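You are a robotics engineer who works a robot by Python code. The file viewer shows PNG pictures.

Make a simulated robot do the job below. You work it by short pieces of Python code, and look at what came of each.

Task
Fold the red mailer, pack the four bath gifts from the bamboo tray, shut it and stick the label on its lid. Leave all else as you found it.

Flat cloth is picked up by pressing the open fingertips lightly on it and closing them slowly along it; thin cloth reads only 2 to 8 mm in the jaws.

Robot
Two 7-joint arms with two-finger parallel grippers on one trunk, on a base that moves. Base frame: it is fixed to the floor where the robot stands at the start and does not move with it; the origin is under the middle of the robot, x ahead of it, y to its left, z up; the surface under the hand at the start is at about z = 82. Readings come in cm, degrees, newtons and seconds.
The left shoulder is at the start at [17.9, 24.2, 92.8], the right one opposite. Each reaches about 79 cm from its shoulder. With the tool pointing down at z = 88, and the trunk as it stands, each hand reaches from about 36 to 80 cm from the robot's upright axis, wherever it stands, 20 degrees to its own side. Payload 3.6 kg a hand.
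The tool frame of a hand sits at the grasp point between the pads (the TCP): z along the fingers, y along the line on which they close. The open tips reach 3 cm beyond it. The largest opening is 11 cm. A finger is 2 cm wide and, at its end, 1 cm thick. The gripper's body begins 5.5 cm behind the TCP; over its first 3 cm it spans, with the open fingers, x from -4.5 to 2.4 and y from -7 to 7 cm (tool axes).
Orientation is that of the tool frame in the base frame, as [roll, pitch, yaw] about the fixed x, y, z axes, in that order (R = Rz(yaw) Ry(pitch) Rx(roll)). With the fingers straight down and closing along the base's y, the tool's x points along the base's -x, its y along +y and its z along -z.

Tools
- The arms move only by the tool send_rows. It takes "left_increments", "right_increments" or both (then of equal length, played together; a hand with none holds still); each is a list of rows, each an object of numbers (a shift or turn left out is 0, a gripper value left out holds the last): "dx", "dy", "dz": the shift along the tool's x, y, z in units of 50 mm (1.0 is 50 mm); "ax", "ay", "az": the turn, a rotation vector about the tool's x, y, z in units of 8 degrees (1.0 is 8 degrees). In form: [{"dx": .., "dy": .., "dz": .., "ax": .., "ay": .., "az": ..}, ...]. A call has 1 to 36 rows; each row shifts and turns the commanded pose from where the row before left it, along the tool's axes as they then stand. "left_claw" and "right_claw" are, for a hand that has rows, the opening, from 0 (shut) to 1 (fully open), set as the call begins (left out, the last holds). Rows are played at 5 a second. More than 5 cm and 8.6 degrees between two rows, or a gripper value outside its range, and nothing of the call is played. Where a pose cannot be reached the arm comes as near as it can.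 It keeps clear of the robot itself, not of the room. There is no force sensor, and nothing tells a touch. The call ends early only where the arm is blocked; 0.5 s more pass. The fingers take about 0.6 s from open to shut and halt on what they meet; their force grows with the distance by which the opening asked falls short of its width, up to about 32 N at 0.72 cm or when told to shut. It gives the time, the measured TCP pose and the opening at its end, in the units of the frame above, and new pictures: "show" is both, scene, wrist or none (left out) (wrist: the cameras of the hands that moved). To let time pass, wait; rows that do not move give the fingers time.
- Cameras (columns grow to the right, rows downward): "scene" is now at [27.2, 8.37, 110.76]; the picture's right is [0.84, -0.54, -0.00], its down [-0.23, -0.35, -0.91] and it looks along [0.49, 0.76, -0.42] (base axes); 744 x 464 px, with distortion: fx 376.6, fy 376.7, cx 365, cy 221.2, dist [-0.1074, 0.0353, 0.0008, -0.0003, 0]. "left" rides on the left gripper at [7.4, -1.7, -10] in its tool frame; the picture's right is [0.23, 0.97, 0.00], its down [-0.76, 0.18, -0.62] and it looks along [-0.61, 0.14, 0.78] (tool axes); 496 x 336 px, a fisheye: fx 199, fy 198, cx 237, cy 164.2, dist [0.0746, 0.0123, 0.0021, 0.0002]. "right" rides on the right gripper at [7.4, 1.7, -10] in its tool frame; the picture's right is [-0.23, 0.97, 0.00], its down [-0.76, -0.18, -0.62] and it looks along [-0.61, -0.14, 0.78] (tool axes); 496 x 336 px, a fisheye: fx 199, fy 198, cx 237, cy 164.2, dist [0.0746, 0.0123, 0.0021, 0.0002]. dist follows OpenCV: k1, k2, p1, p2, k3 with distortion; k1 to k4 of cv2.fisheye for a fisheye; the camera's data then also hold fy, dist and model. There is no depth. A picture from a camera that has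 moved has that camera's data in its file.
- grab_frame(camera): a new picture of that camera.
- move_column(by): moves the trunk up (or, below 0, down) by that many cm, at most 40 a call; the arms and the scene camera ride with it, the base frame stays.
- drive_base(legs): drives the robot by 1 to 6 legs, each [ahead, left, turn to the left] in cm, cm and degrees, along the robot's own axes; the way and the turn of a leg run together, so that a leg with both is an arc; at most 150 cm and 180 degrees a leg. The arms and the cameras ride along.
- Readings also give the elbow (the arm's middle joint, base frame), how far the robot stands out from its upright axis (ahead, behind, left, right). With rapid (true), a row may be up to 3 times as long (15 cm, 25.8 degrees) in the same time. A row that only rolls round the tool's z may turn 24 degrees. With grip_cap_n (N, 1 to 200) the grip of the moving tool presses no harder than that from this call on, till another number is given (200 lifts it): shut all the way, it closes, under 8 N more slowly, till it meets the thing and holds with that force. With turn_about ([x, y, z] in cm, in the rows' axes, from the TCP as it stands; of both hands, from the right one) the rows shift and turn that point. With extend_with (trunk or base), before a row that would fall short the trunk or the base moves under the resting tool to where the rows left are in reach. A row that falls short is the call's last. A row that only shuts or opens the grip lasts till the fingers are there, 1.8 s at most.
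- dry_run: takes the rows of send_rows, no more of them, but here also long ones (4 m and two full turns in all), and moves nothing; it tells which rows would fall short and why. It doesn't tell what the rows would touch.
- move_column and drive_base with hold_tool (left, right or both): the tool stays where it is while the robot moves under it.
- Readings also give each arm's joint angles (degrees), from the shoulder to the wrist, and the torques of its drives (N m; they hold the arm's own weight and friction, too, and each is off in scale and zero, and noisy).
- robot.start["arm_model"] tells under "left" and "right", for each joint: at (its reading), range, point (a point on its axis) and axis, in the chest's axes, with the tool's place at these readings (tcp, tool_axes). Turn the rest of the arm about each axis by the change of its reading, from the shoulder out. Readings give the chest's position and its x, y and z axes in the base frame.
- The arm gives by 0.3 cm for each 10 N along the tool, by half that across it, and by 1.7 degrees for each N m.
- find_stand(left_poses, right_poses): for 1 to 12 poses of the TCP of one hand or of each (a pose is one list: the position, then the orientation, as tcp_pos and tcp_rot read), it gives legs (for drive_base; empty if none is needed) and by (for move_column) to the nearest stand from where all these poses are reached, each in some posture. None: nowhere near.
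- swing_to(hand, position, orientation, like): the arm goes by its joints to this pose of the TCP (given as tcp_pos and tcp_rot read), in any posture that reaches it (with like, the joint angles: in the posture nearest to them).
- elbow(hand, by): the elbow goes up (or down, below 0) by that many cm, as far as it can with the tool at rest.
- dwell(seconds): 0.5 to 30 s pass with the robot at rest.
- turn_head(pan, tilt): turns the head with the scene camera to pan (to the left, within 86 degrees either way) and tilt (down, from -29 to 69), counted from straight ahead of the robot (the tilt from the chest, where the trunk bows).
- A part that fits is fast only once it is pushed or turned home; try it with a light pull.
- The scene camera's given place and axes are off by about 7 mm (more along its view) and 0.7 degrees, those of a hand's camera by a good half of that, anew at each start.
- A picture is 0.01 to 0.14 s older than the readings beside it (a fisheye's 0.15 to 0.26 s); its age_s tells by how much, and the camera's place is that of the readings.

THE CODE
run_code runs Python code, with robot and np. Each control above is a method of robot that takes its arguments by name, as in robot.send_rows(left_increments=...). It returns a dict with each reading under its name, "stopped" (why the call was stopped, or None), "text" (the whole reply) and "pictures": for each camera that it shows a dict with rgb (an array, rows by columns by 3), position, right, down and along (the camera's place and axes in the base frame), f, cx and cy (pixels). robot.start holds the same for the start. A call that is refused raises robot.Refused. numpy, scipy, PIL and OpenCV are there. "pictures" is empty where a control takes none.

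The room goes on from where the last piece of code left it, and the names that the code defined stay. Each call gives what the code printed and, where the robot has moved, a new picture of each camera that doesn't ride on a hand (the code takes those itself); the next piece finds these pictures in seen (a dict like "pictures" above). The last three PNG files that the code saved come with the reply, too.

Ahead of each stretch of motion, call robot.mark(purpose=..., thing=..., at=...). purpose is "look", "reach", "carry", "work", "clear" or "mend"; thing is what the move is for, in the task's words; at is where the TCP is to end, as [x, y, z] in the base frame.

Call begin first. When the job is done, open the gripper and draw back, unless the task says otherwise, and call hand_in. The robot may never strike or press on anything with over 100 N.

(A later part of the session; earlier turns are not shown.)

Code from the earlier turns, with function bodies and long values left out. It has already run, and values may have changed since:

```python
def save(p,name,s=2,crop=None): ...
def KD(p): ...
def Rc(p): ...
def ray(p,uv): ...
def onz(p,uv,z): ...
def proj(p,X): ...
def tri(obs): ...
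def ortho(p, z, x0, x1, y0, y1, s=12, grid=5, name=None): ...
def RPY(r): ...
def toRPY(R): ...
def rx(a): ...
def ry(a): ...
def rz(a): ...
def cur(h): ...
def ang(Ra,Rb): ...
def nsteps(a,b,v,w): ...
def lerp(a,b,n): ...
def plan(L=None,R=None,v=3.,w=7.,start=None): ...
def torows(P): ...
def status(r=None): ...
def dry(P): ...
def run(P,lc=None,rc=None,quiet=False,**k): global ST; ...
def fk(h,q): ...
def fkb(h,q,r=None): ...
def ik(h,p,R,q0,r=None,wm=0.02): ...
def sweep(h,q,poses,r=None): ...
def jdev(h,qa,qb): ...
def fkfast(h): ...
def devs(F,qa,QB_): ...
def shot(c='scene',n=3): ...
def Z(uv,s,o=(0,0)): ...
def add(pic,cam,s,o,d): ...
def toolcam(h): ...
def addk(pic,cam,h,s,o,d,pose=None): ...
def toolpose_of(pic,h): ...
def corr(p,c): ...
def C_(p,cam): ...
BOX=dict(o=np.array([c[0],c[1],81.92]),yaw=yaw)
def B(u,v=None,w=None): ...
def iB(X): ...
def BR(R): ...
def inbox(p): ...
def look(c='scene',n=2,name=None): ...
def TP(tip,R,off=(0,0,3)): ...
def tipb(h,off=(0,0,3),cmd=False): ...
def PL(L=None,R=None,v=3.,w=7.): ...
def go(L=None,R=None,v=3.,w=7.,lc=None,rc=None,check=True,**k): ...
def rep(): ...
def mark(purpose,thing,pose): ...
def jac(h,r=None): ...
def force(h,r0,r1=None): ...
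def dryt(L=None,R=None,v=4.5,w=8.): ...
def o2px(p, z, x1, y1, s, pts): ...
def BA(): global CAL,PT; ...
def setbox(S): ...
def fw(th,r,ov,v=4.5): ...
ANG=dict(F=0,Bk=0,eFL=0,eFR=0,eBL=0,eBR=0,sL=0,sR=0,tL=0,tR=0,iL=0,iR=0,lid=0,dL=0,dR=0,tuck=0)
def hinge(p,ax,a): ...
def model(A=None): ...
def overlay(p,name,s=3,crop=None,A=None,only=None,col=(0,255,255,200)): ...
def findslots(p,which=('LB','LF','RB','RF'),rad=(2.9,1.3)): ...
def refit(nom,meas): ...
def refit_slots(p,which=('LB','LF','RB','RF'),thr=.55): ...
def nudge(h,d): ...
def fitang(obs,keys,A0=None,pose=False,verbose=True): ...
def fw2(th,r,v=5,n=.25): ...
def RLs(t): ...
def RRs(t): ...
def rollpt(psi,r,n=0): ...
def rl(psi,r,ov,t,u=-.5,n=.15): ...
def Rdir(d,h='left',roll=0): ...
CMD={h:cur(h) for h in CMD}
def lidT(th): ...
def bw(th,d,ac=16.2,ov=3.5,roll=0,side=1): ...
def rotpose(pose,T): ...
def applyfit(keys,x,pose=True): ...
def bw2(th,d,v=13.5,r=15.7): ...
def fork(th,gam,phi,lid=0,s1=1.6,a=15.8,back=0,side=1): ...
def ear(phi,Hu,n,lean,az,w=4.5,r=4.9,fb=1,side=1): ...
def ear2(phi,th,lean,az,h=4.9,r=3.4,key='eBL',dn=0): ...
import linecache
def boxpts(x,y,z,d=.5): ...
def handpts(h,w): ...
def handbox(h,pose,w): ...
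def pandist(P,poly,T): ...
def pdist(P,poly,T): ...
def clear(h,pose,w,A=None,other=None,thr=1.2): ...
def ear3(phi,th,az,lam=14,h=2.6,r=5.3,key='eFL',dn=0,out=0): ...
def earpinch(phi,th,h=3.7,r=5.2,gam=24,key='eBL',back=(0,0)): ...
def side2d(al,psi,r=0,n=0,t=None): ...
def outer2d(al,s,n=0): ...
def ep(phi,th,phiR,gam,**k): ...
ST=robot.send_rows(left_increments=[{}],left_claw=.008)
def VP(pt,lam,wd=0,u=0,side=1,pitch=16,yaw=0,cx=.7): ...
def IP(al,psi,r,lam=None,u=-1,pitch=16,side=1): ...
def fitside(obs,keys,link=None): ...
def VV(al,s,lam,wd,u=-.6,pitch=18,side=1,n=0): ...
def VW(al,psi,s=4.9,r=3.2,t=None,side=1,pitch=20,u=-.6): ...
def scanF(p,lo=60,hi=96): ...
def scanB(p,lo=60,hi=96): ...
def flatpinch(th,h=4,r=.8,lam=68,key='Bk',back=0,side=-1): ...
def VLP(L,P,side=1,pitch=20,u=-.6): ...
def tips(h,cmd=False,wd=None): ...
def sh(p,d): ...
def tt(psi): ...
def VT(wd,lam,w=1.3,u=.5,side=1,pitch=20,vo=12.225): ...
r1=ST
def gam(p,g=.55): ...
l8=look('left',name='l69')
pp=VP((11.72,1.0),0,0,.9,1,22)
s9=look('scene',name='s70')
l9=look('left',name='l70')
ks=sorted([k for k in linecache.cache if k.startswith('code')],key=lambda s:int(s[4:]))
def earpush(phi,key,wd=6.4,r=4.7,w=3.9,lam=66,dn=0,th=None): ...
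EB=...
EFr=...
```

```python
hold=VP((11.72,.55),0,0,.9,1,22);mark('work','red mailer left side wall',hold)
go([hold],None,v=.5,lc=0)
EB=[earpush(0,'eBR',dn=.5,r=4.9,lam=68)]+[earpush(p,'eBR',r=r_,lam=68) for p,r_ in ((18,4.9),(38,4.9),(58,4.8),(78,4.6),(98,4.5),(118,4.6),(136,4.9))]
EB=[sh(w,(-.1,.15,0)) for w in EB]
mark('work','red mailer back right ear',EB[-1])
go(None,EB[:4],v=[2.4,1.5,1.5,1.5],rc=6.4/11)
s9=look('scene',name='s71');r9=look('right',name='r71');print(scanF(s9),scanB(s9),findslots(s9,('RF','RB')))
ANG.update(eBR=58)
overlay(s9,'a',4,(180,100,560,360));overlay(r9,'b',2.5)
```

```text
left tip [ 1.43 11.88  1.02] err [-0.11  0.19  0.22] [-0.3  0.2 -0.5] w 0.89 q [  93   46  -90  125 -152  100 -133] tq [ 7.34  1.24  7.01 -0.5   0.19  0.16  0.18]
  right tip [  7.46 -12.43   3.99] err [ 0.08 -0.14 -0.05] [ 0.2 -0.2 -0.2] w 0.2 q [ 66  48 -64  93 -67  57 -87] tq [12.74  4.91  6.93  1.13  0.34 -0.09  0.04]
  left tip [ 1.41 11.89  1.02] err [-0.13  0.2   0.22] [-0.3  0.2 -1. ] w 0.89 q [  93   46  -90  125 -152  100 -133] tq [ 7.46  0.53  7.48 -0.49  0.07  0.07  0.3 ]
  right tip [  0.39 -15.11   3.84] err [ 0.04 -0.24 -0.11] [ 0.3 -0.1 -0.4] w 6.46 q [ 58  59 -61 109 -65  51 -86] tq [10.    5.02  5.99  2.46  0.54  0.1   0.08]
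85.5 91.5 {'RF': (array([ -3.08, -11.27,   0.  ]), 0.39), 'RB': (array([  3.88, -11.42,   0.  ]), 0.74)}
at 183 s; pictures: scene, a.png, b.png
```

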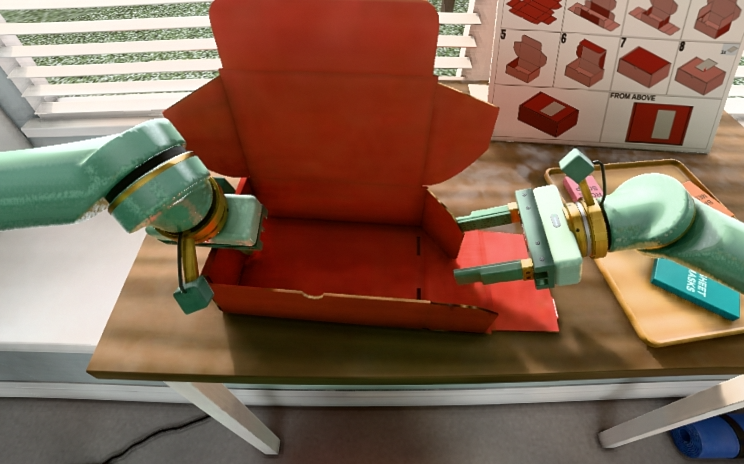

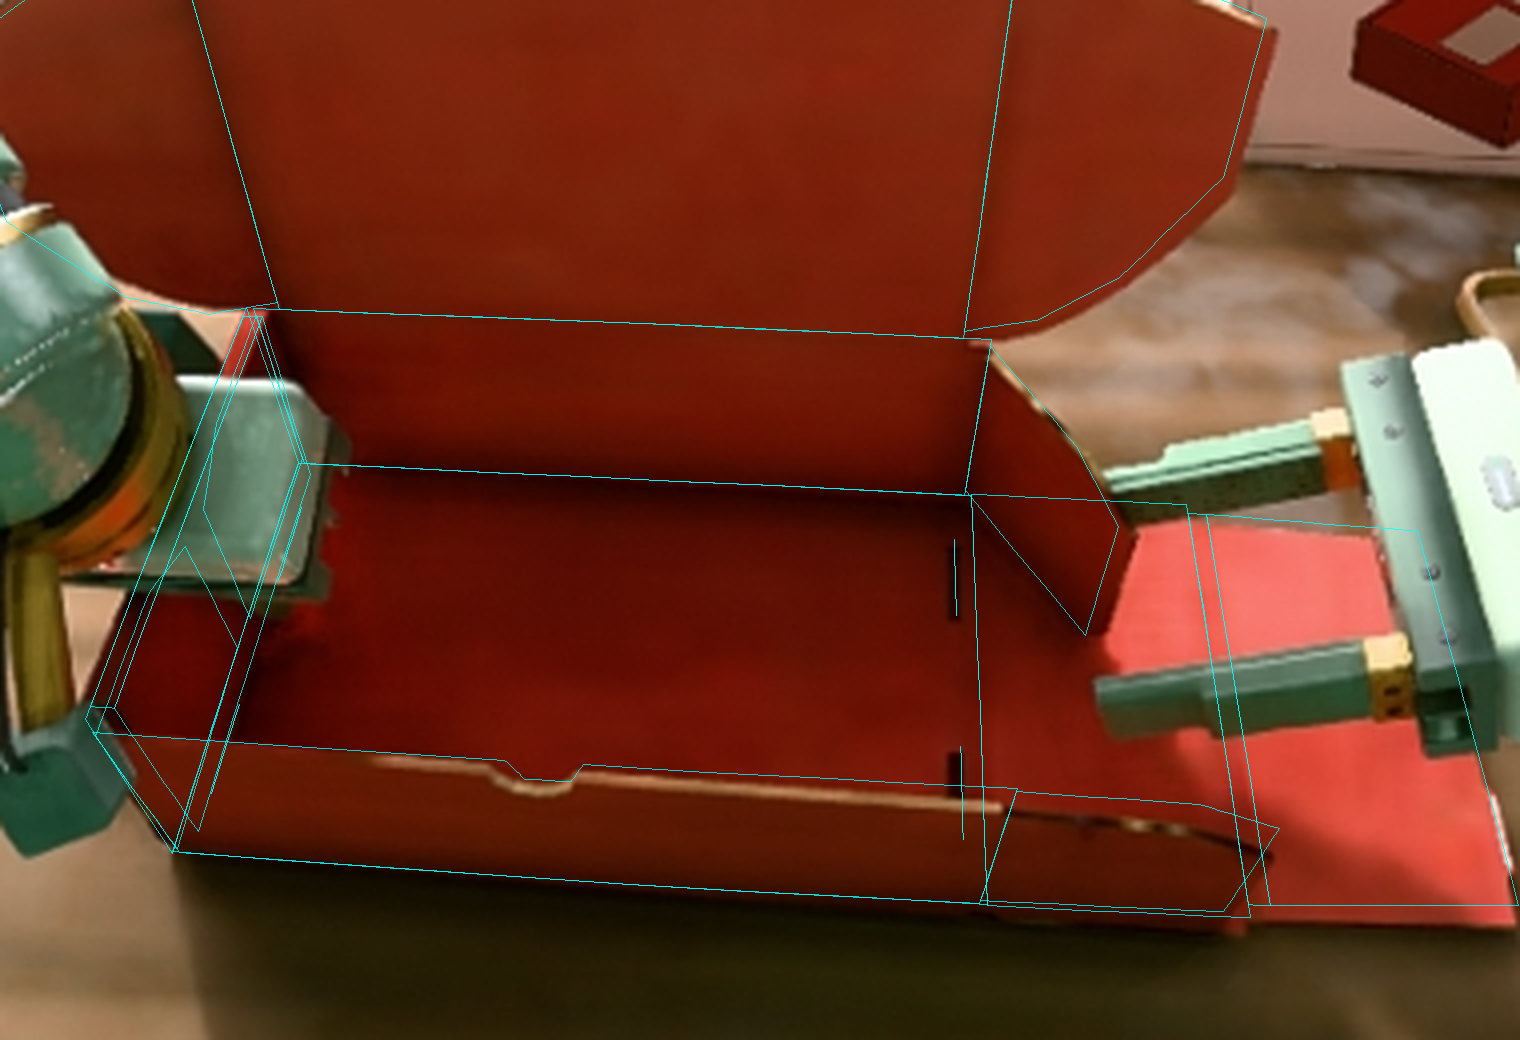

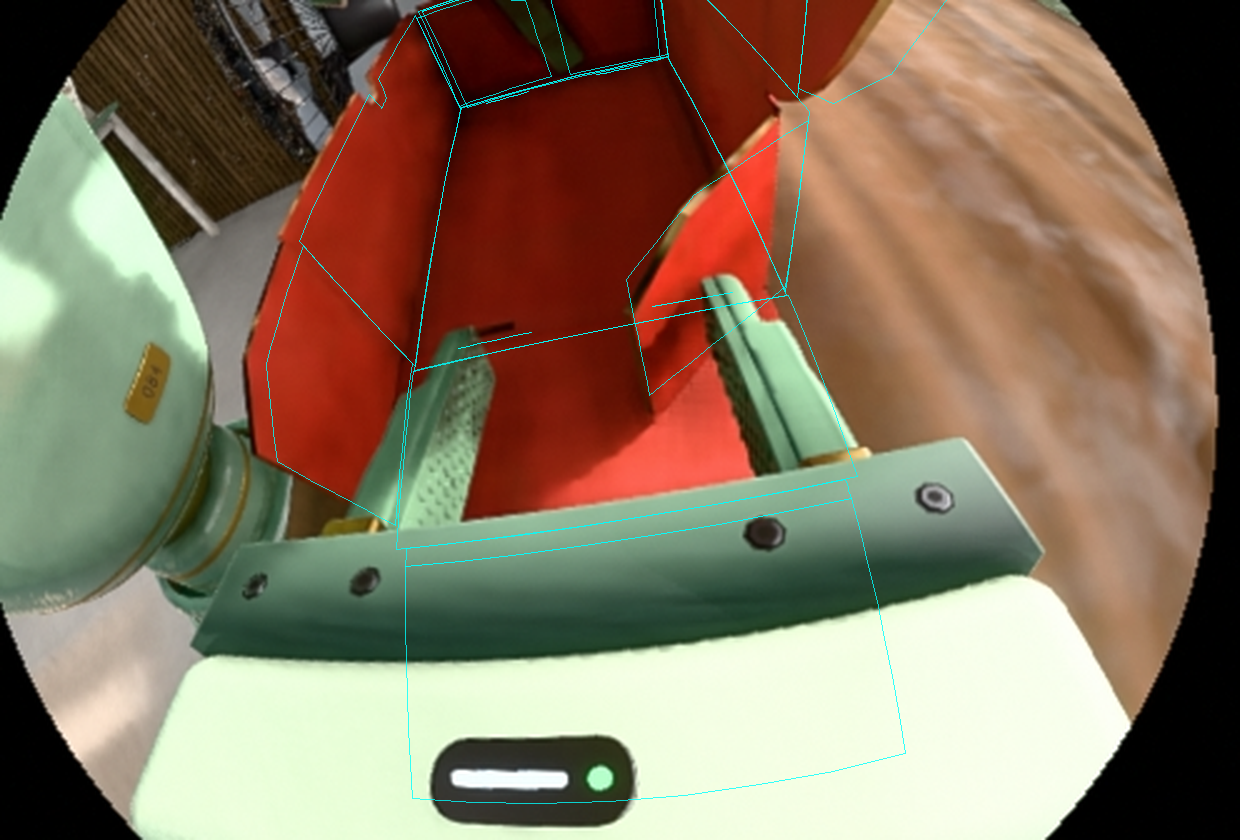

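```python
refit([(0,11.8),(4.08,-11.45),(-4.08,-11.45)],[(0,11.9),(3.8,-11.42),(-4.36,-11.32)]);ANG.update(Bk=90.5)
EB=[sh(earpush(p,'eBR',r=r_,lam=68),(-.05,.2,.08)) for p,r_ in ((78,4.8),(98,4.65),(118,4.7),(136,5.0))]
mark('work','red mailer back right ear',EB[-1])
go(None,EB,v=1.6)
s9=look('scene',name='s72');r9=look('right',name='r72');print(scanF(s9),scanB(s9),findslots(s9,('RF','RB')))
ANG.update(eBR=136)
overlay(s9,'a',4,(180,100,560,360));overlay(r9,'b',2.5)
```

```text
shift [-0.14  0.09] turn -0.69 resid 0.01
  left tip [ 1.42 11.85  1.02] err [-0.13  0.22  0.22] [-0.3  0.2 -0.6] w 0.89 q [  93   46  -90  125 -152  100 -133] tq [ 7.44 -0.49  7.73 -0.77  0.07 -0.26  0.12]
  right tip [ 0.06 -8.66  3.76] err [ 0.08 -0.06 -0.2 ] [ 0.3 -0.1 -0.2] w 6.43 q [ 64  52 -69 112 -73  41 -71] tq [10.32  3.24  6.64  2.01  0.29 -0.25  0.07]
88.0 90.0 {'RF': (array([ -3.68, -11.42,   0.  ]), 0.41), 'RB': (array([  4.28, -11.37,   0.  ]), 0.81)}
at 184 s; pictures: scene, a.png, b.png
```

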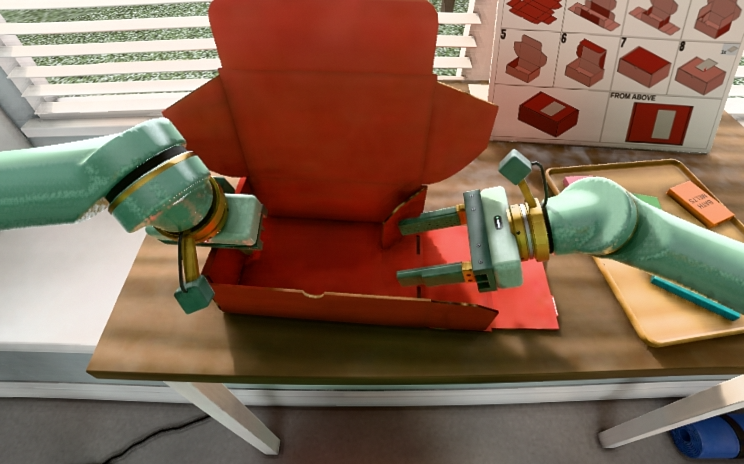

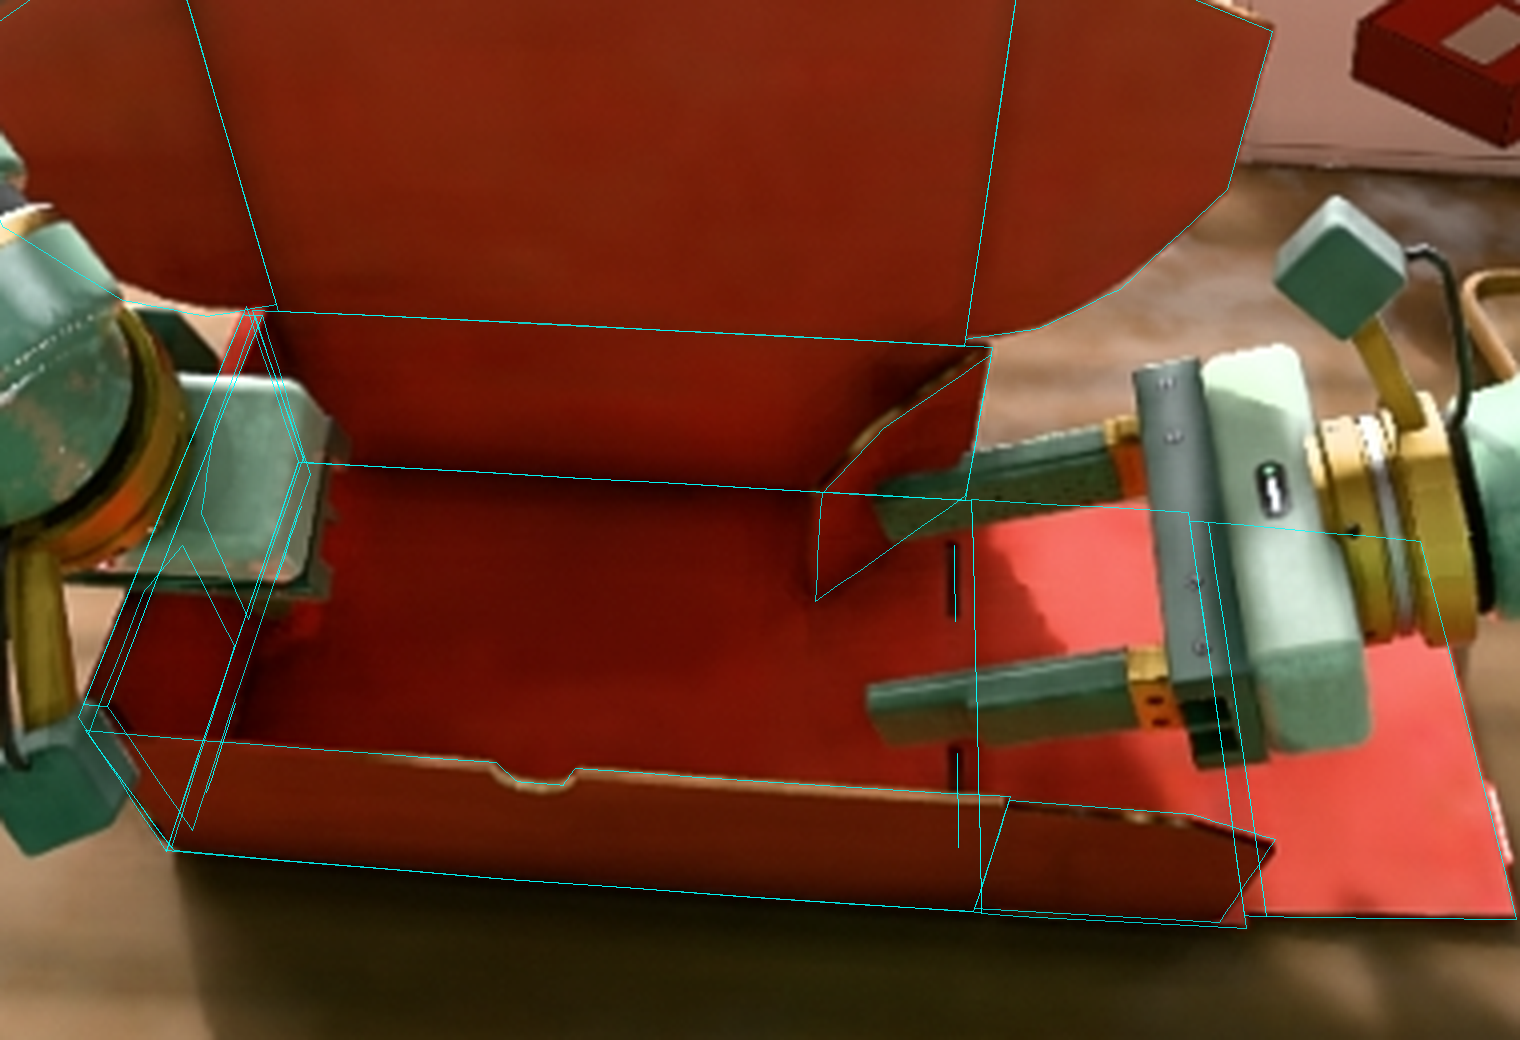

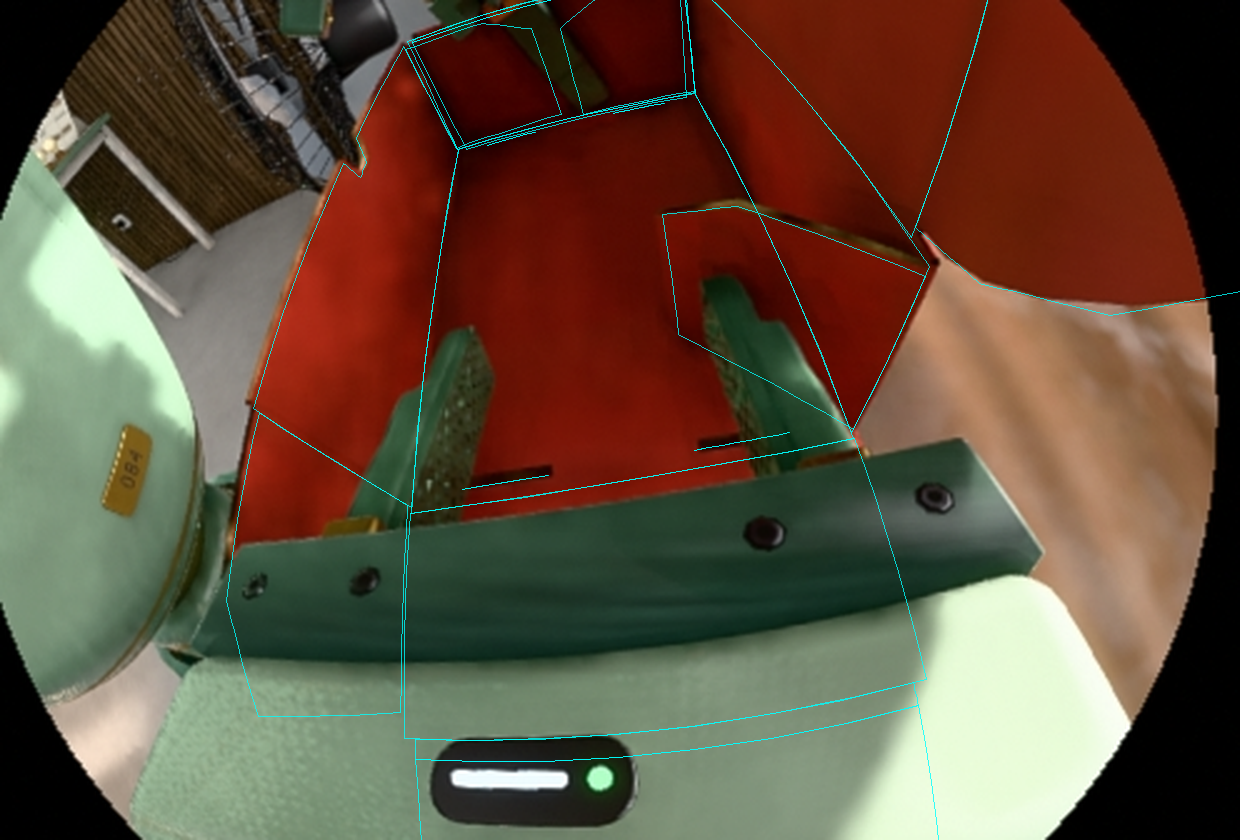

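```python
refit([(0,11.8),(4.08,-11.45),(-4.08,-11.45)],[(0,11.85),(4.26,-11.37),(-3.9,-11.38)]);rr0=ST
w=sh(earpush(147,'eBR',r=5.0,lam=70,w=3.5),(-.05,.1,.15));print(clear('right',w,6.4,{'eBR':147},thr=2))
mark('work','red mailer back right ear',w)
go(None,[w],v=.6)
s9=look('scene',name='s73');r9=look('right',name='r73');print(scanF(s9),scanB(s9),findslots(s9,('RF','RB')),force('right',rr0))
ANG.update(eBR=147)
overlay(s9,'a',4,(180,100,560,360));overlay(r9,'b',2.5)
```

```text
shift [0.09 0.07] turn 0.41 resid 0.03
hands 13.1 f+-eBR:0.07 body-eFR:1.89 body-dR:1.03
  left tip [ 1.41 11.77  1.02] err [-0.12  0.22  0.22] [-0.3  0.2 -0.6] w 0.89 q [  93   46  -90  125 -152  100 -133] tq [ 7.73  0.05  7.34 -0.95 -0.15 -0.11  0.15]
  right tip [ 0.68 -8.21  3.59] err [ 0.04 -0.22 -0.05] [ 0.3  0.1 -0.3] w 6.43 q [ 62  50 -67 109 -70  42 -75] tq [10.82  3.97  6.66  1.93  0.38 -0.45  0.1 ]
87.0 90.0 {'RF': (array([ -3.88, -11.42,   0.  ]), 0.43), 'RB': (array([  4.13, -11.47,   0.  ]), 0.82)} [ 0.12  1.81 -0.79]
at 185 s; pictures: scene, a.png, b.png
```

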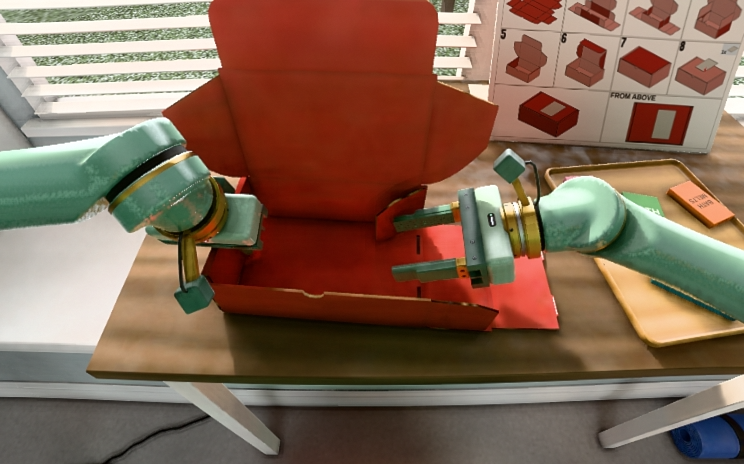

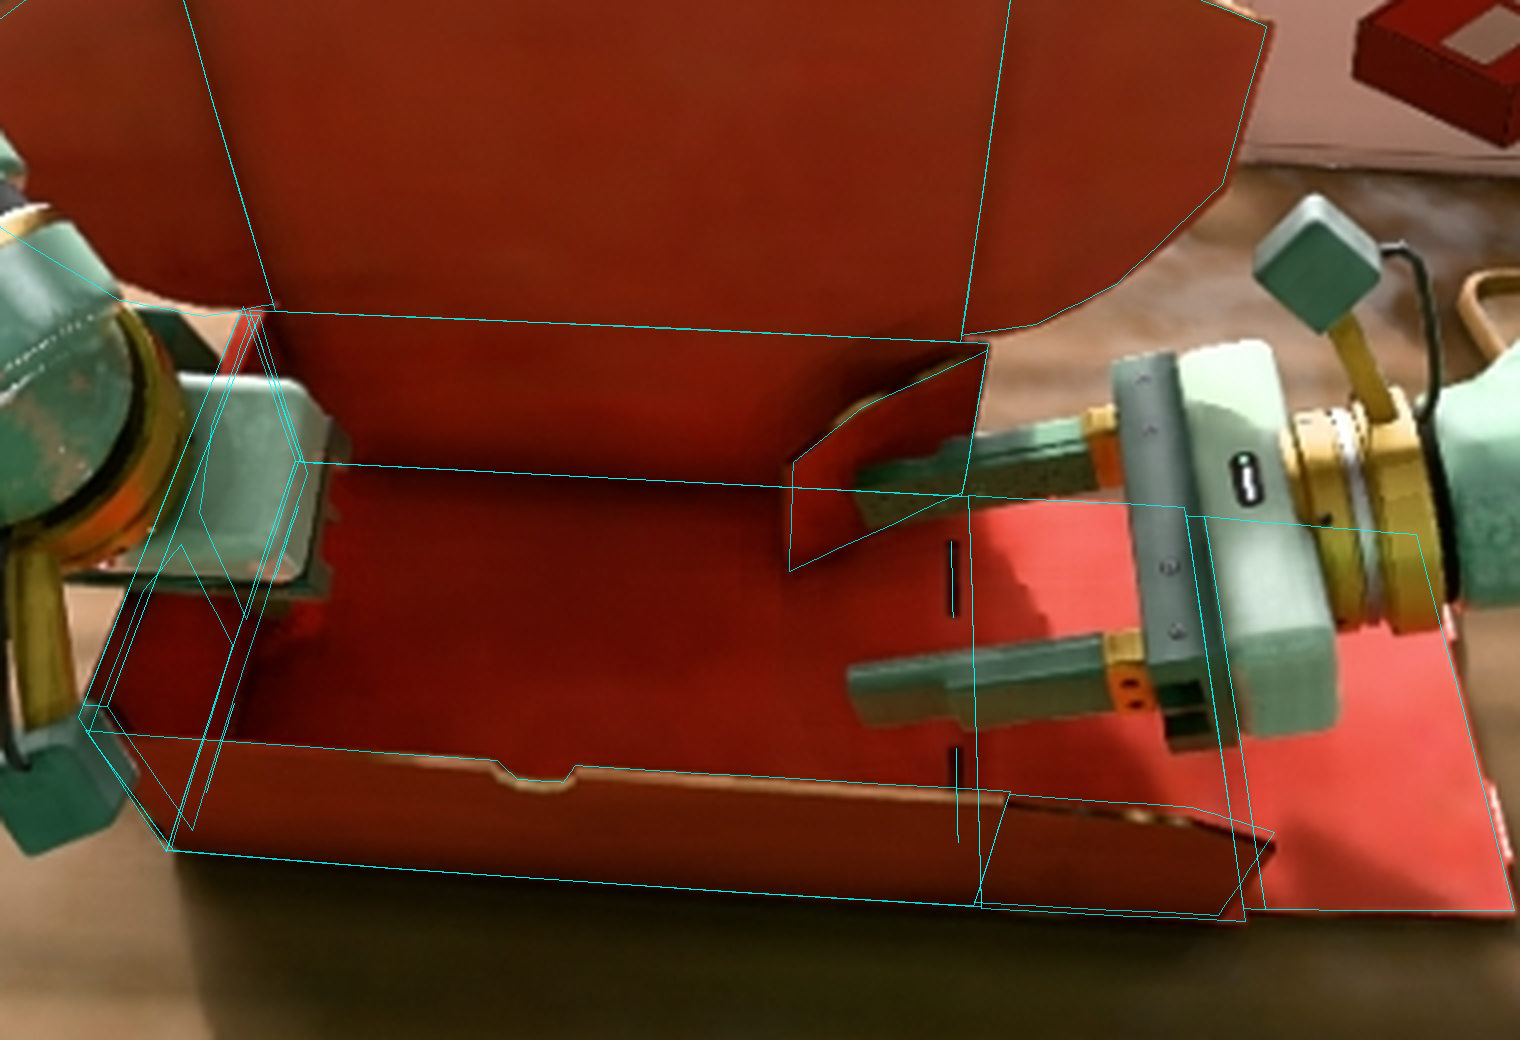

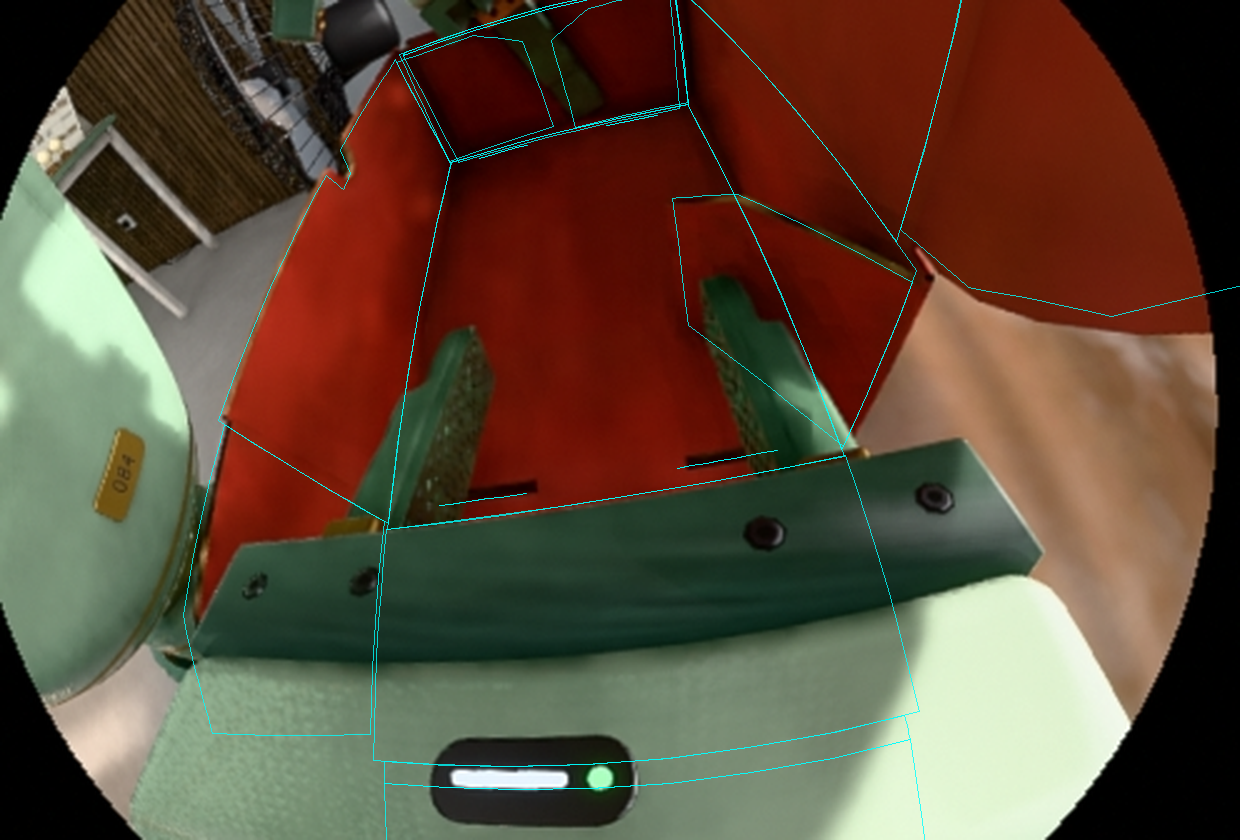

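```python
w=sh(earpush(157,'eBR',r=5.0,lam=73,w=3.1),(-.05,.2,.1));print(clear('right',w,6.4,{'eBR':157},thr=2))
mark('work','red mailer back right ear',w)
go(None,[w],v=.8)
r8=look('right',name='r74');s8=look('scene');print(findslots(s8,('RB',)),force('right',rr0));ANG.update(eBR=157);overlay(r8,'c',2)
ST=robot.dwell(seconds=1)
W=[earpush(128,'eBR',r=5.0,lam=70,w=3.5),TP((-.2,-13.5,3.8),RRs(68)),TP((-1.6,-18.8,3.9),RRs(68)),TP((-4.2,-20.4,3.9),RRs(68)),TP((-5.9,-20.0,3.9),RRs(68)),sh(earpush(0,'eFR',dn=.9,r=4.9,lam=68),(0,.2,0))]
prev=CMD['right']
for w in W: print([clear('right',x,6.4,{'eBR':90},thr=1.0) for x in lerp(prev,w,2)]);prev=w
mark('reach','red mailer front right ear',W[-1])
go(None,W[:4],v=2.6)
s9=look('scene',name='s75');r9=look('right',name='r75');print(scanF(s9),scanB(s9),findslots(s9,('RF','RB')))
ANG.update(eBR=90)
overlay(s9,'a',4,(180,100,560,360));overlay(r9,'b',2.5)
```

```text
hands 12.7 f+-Bk:1.53 f+-eBR:0.07 body-sR:1.23 body-dR:1.31 body-table:1.61
  left tip [ 1.42 11.78  1.03] err [-0.11  0.23  0.22] [-0.3  0.1 -0.4] w 0.89 q [  93   45  -90  125 -152  100 -133] tq [ 7.22 -0.23  7.67 -0.69 -0.05 -0.27  0.14]
  right tip [ 1.54 -7.57  3.13] err [ 0.17 -0.21 -0.04] [ 0.  -0.4 -0.2] w 6.43 q [ 60  47 -65 105 -67  43 -81] tq [11.23  4.08  5.93  2.18  0.23 -0.34  0.19]
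{'RB': (array([  4.23, -11.47,   0.  ]), 0.84)} [ 0.87  2.06 -0.75]
['hands 13.6 f+-eBR:-0.12', 'hands 14.5 f+-eBR:-0.11 body-eFR:0.91']
['hands 16.4 f+-eBR:-0.12', 'hands 18.4 ']
['hands 21.0 ', 'hands 23.7 ']
['hands 24.6 f--eFR:0.88', 'hands 25.4 f--eFR:0.98']
['hands 25.1 f--eFR:0.84', 'hands 24.9 ']
['hands 23.2 ', 'hands 21.5 f--eFR:0.97']
  left tip [ 1.44 11.76  1.03] err [-0.1   0.21  0.22] [-0.3  0.1 -0.5] w 0.89 q [  93   45  -90  125 -152  100 -133] tq [ 7.59  0.26  7.49 -0.33 -0.12 -0.06  0.2 ]
  right tip [ -4.1  -20.56   3.83] err [ 0.09 -0.16 -0.08] [ 0.2 -0.  -0.2] w 6.47 q [ 50  72 -57 117 -56  51 -96] tq [8.03 7.82 5.8  1.42 0.39 0.05 0.08]
88.0 90.0 {'RF': (array([ -3.73, -11.47,   0.  ]), 0.45), 'RB': (array([  4.38, -11.47,   0.  ]), 0.76)}
at 189 s; pictures: scene, c.png, a.png, b.png
```

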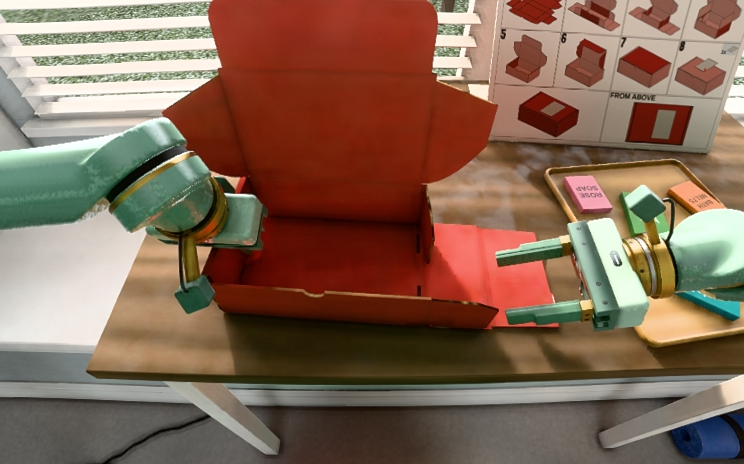

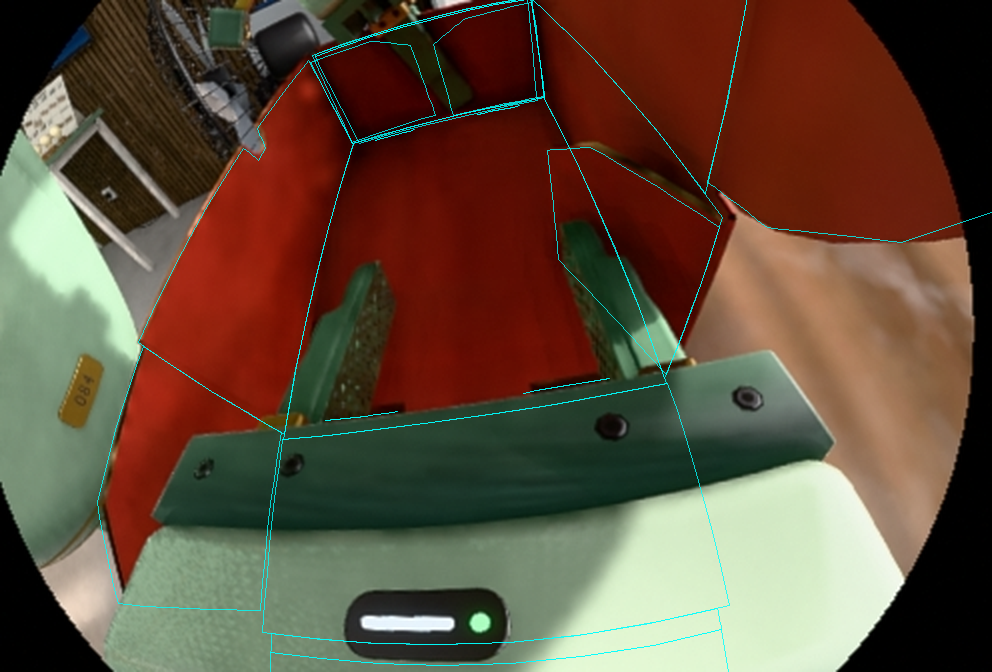

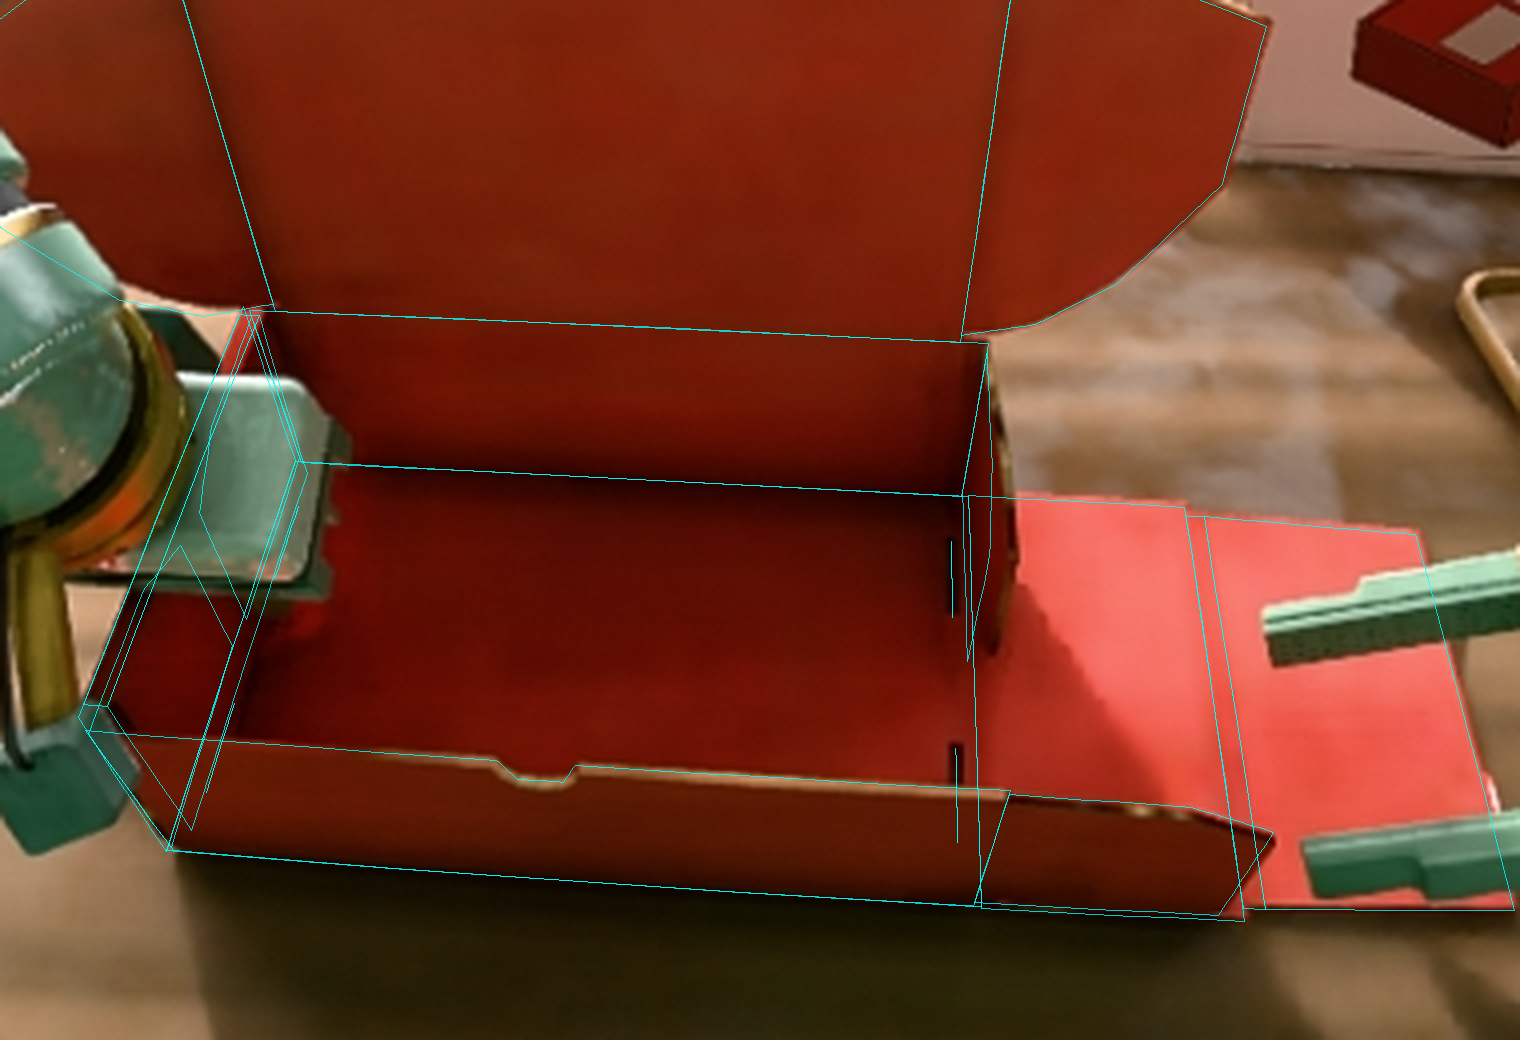

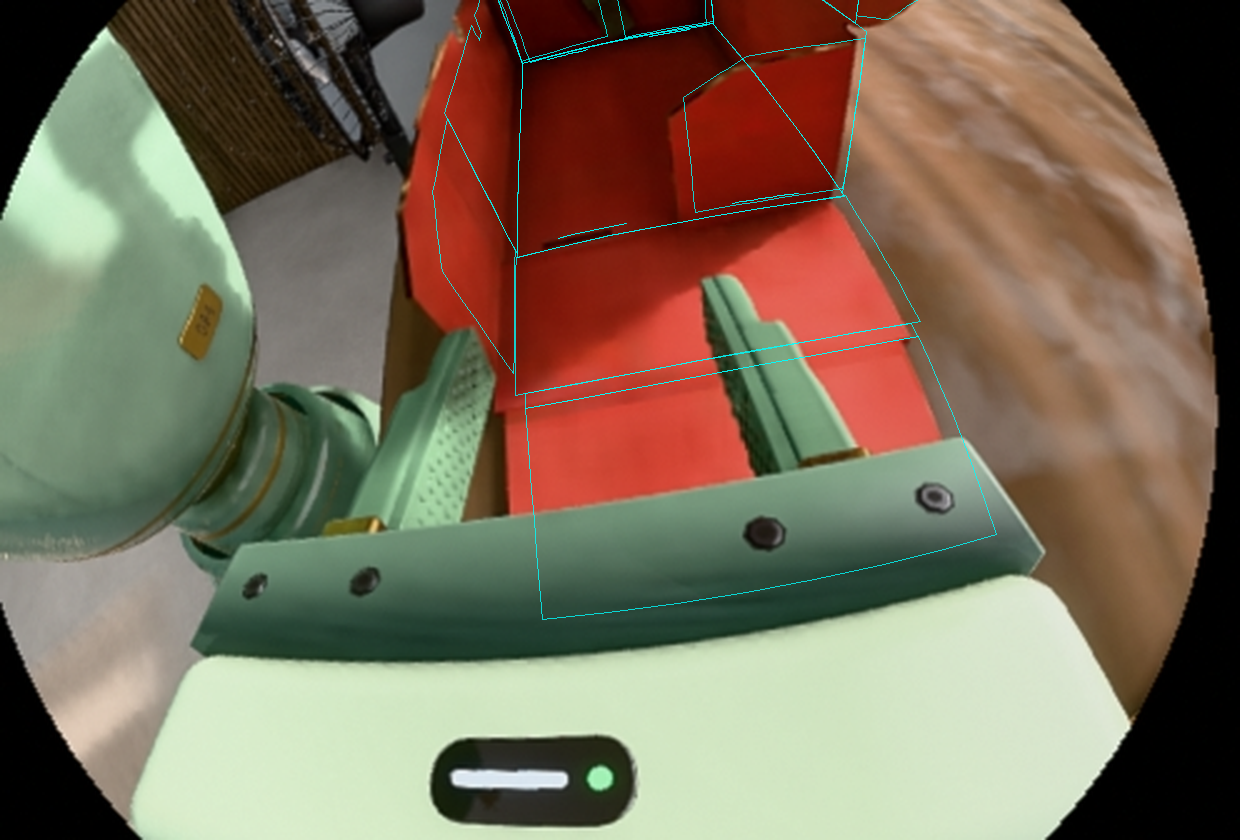

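```python
r9=look('right',name='r76');overlay(r9,'c',2);print(r9.get('age_s'))
refit([(0,11.8),(4.08,-11.45),(-4.08,-11.45)],[(0,11.8),(4.3,-11.47),(-3.86,-11.47)]);ANG.update(eBR=85,F=87)
W=[TP((-6.4,-20.0,3.9),RRs(68)),sh(earpush(0,'eFR',dn=1.0,r=4.9,lam=68),(0,.2,0))]
EFr=[sh(earpush(p,'eFR',r=r_,lam=68),(-.05,.2,.05)) for p,r_ in ((18,4.9),(38,4.9),(58,4.8))]
mark('reach','red mailer front right ear',W[-1])
go(None,W,v=2.2)
r9=look('right',name='r77');overlay(r9,'b',2)
```

```text
0.253
shift [ 0.11 -0.01] turn 0.5 resid 0.04
  left tip [ 1.44 11.76  1.02] err [-0.09  0.2   0.21] [-0.2 -0.1 -0.5] w 0.89 q [  93   45  -90  125 -152  100 -133] tq [ 7.46  0.15  7.7  -0.52  0.35 -0.1   0.06]
  right tip [ -5.74 -16.55   3.59] err [ 0.26  0.01 -0.23] [0.3 0.1 0.1] w 6.47 q [ 51  69 -60 122 -62  45 -86] tq [ 7.21  7.75  6.02  2.07  0.48 -0.12  0.08]
at 190 s; pictures: scene, c.png, b.png
```

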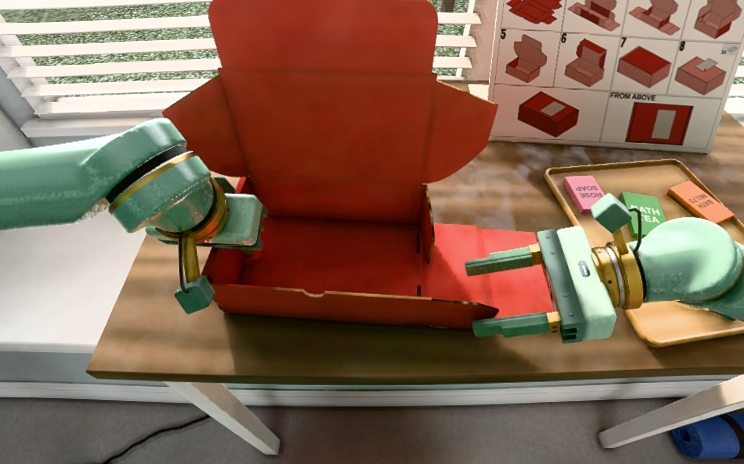

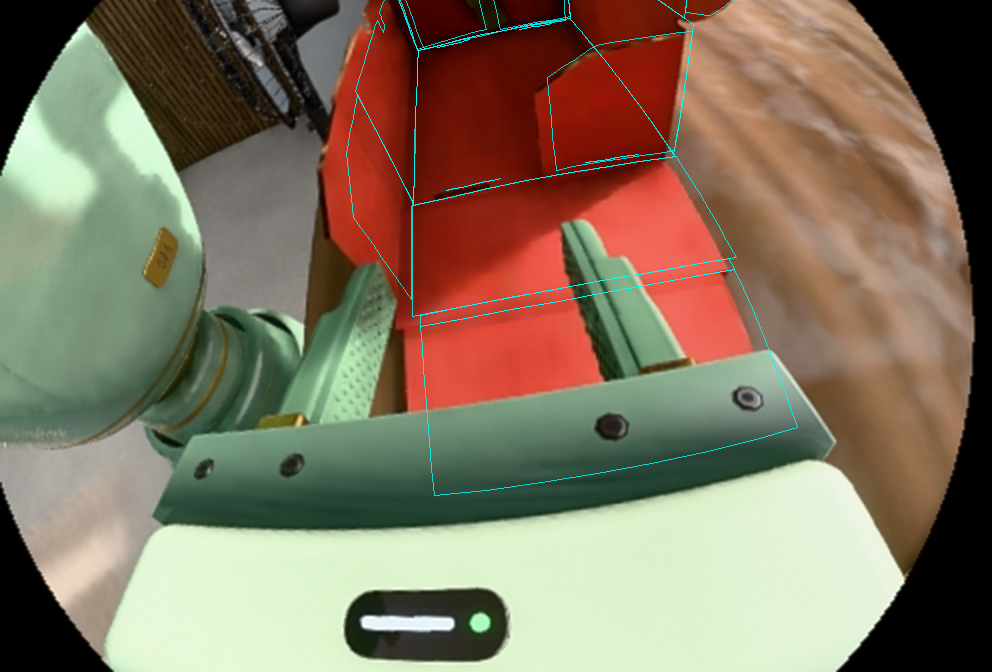

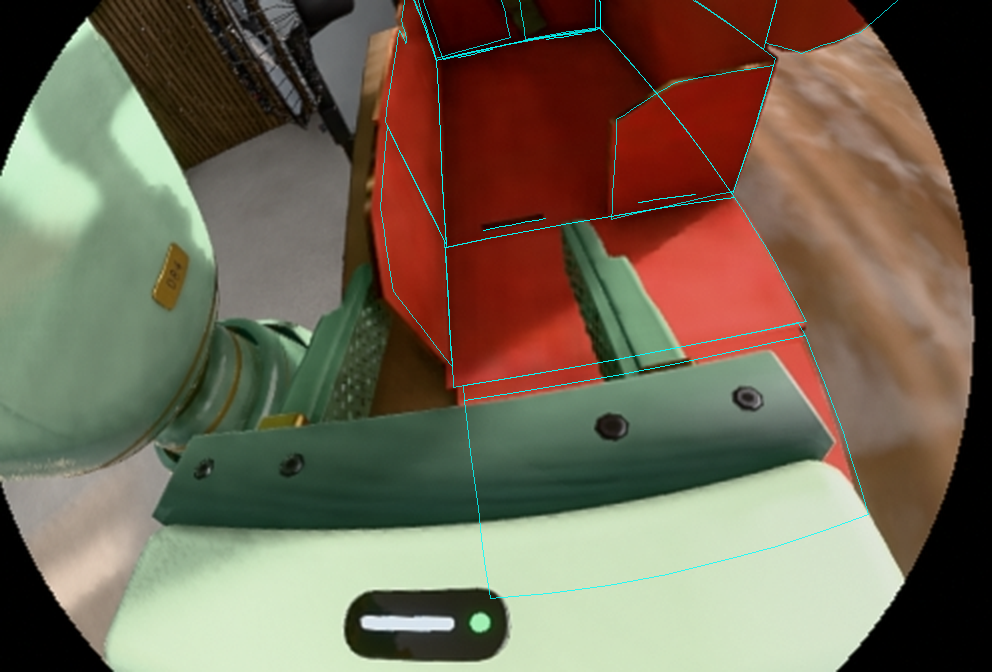

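```python
EFr=[sh(earpush(p,'eFR',r=r_,lam=68),(-.1,.15,.1)) for p,r_ in ((18,4.9),(38,4.9),(58,4.8),(78,4.7),(98,4.6),(118,4.7))]+[TP((-.25,-8.6,3.6),RRs(71))]
fin=TP((-.15,-7.5,3.3),RRs(72))
print(clear('right',fin,10.4,{'eBR':161,'eFR':161},thr=1.5),dryt(None,EFr+[fin]))
mark('work','red mailer front right ear',fin)
go(None,EFr,v=1.7)
s9=look('scene',name='s78');r9=look('right',name='r78');print(scanF(s9),scanB(s9),findslots(s9,('RF','RB')))
ANG.update(eBR=135,eFR=137)
overlay(s9,'a',4,(180,100,560,360));overlay(r9,'b',2.5)
```

```text
hands 12.9 f+-Bk:1.05 f+-eBR:0.02 f--F:1.03 f--eFR:-0.02 (8, 'every row is in reach')
  left tip [ 1.52 11.77  1.07] err [-0.01  0.2   0.26] [-0.1  0.  -0.3] w 0.89 q [  93   45  -90  125 -153  100 -133] tq [ 7.03 -0.25  7.49 -0.58  0.35 -0.26  0.06]
  right tip [-0.04 -8.87  3.54] err [ 0.2  -0.28 -0.08] [ 0.3 -0.  -0.1] w 6.41 q [ 60  51 -65 109 -69  44 -78] tq [ 9.95  4.07  5.96  2.29  0.31 -0.3   0.13]
88.5 90.0 {'RF': (array([ -4.68, -12.27,   0.  ]), 0.1), 'RB': (array([  4.28, -11.42,   0.  ]), 0.67)}
at 193 s; pictures: scene, a.png, b.png
```

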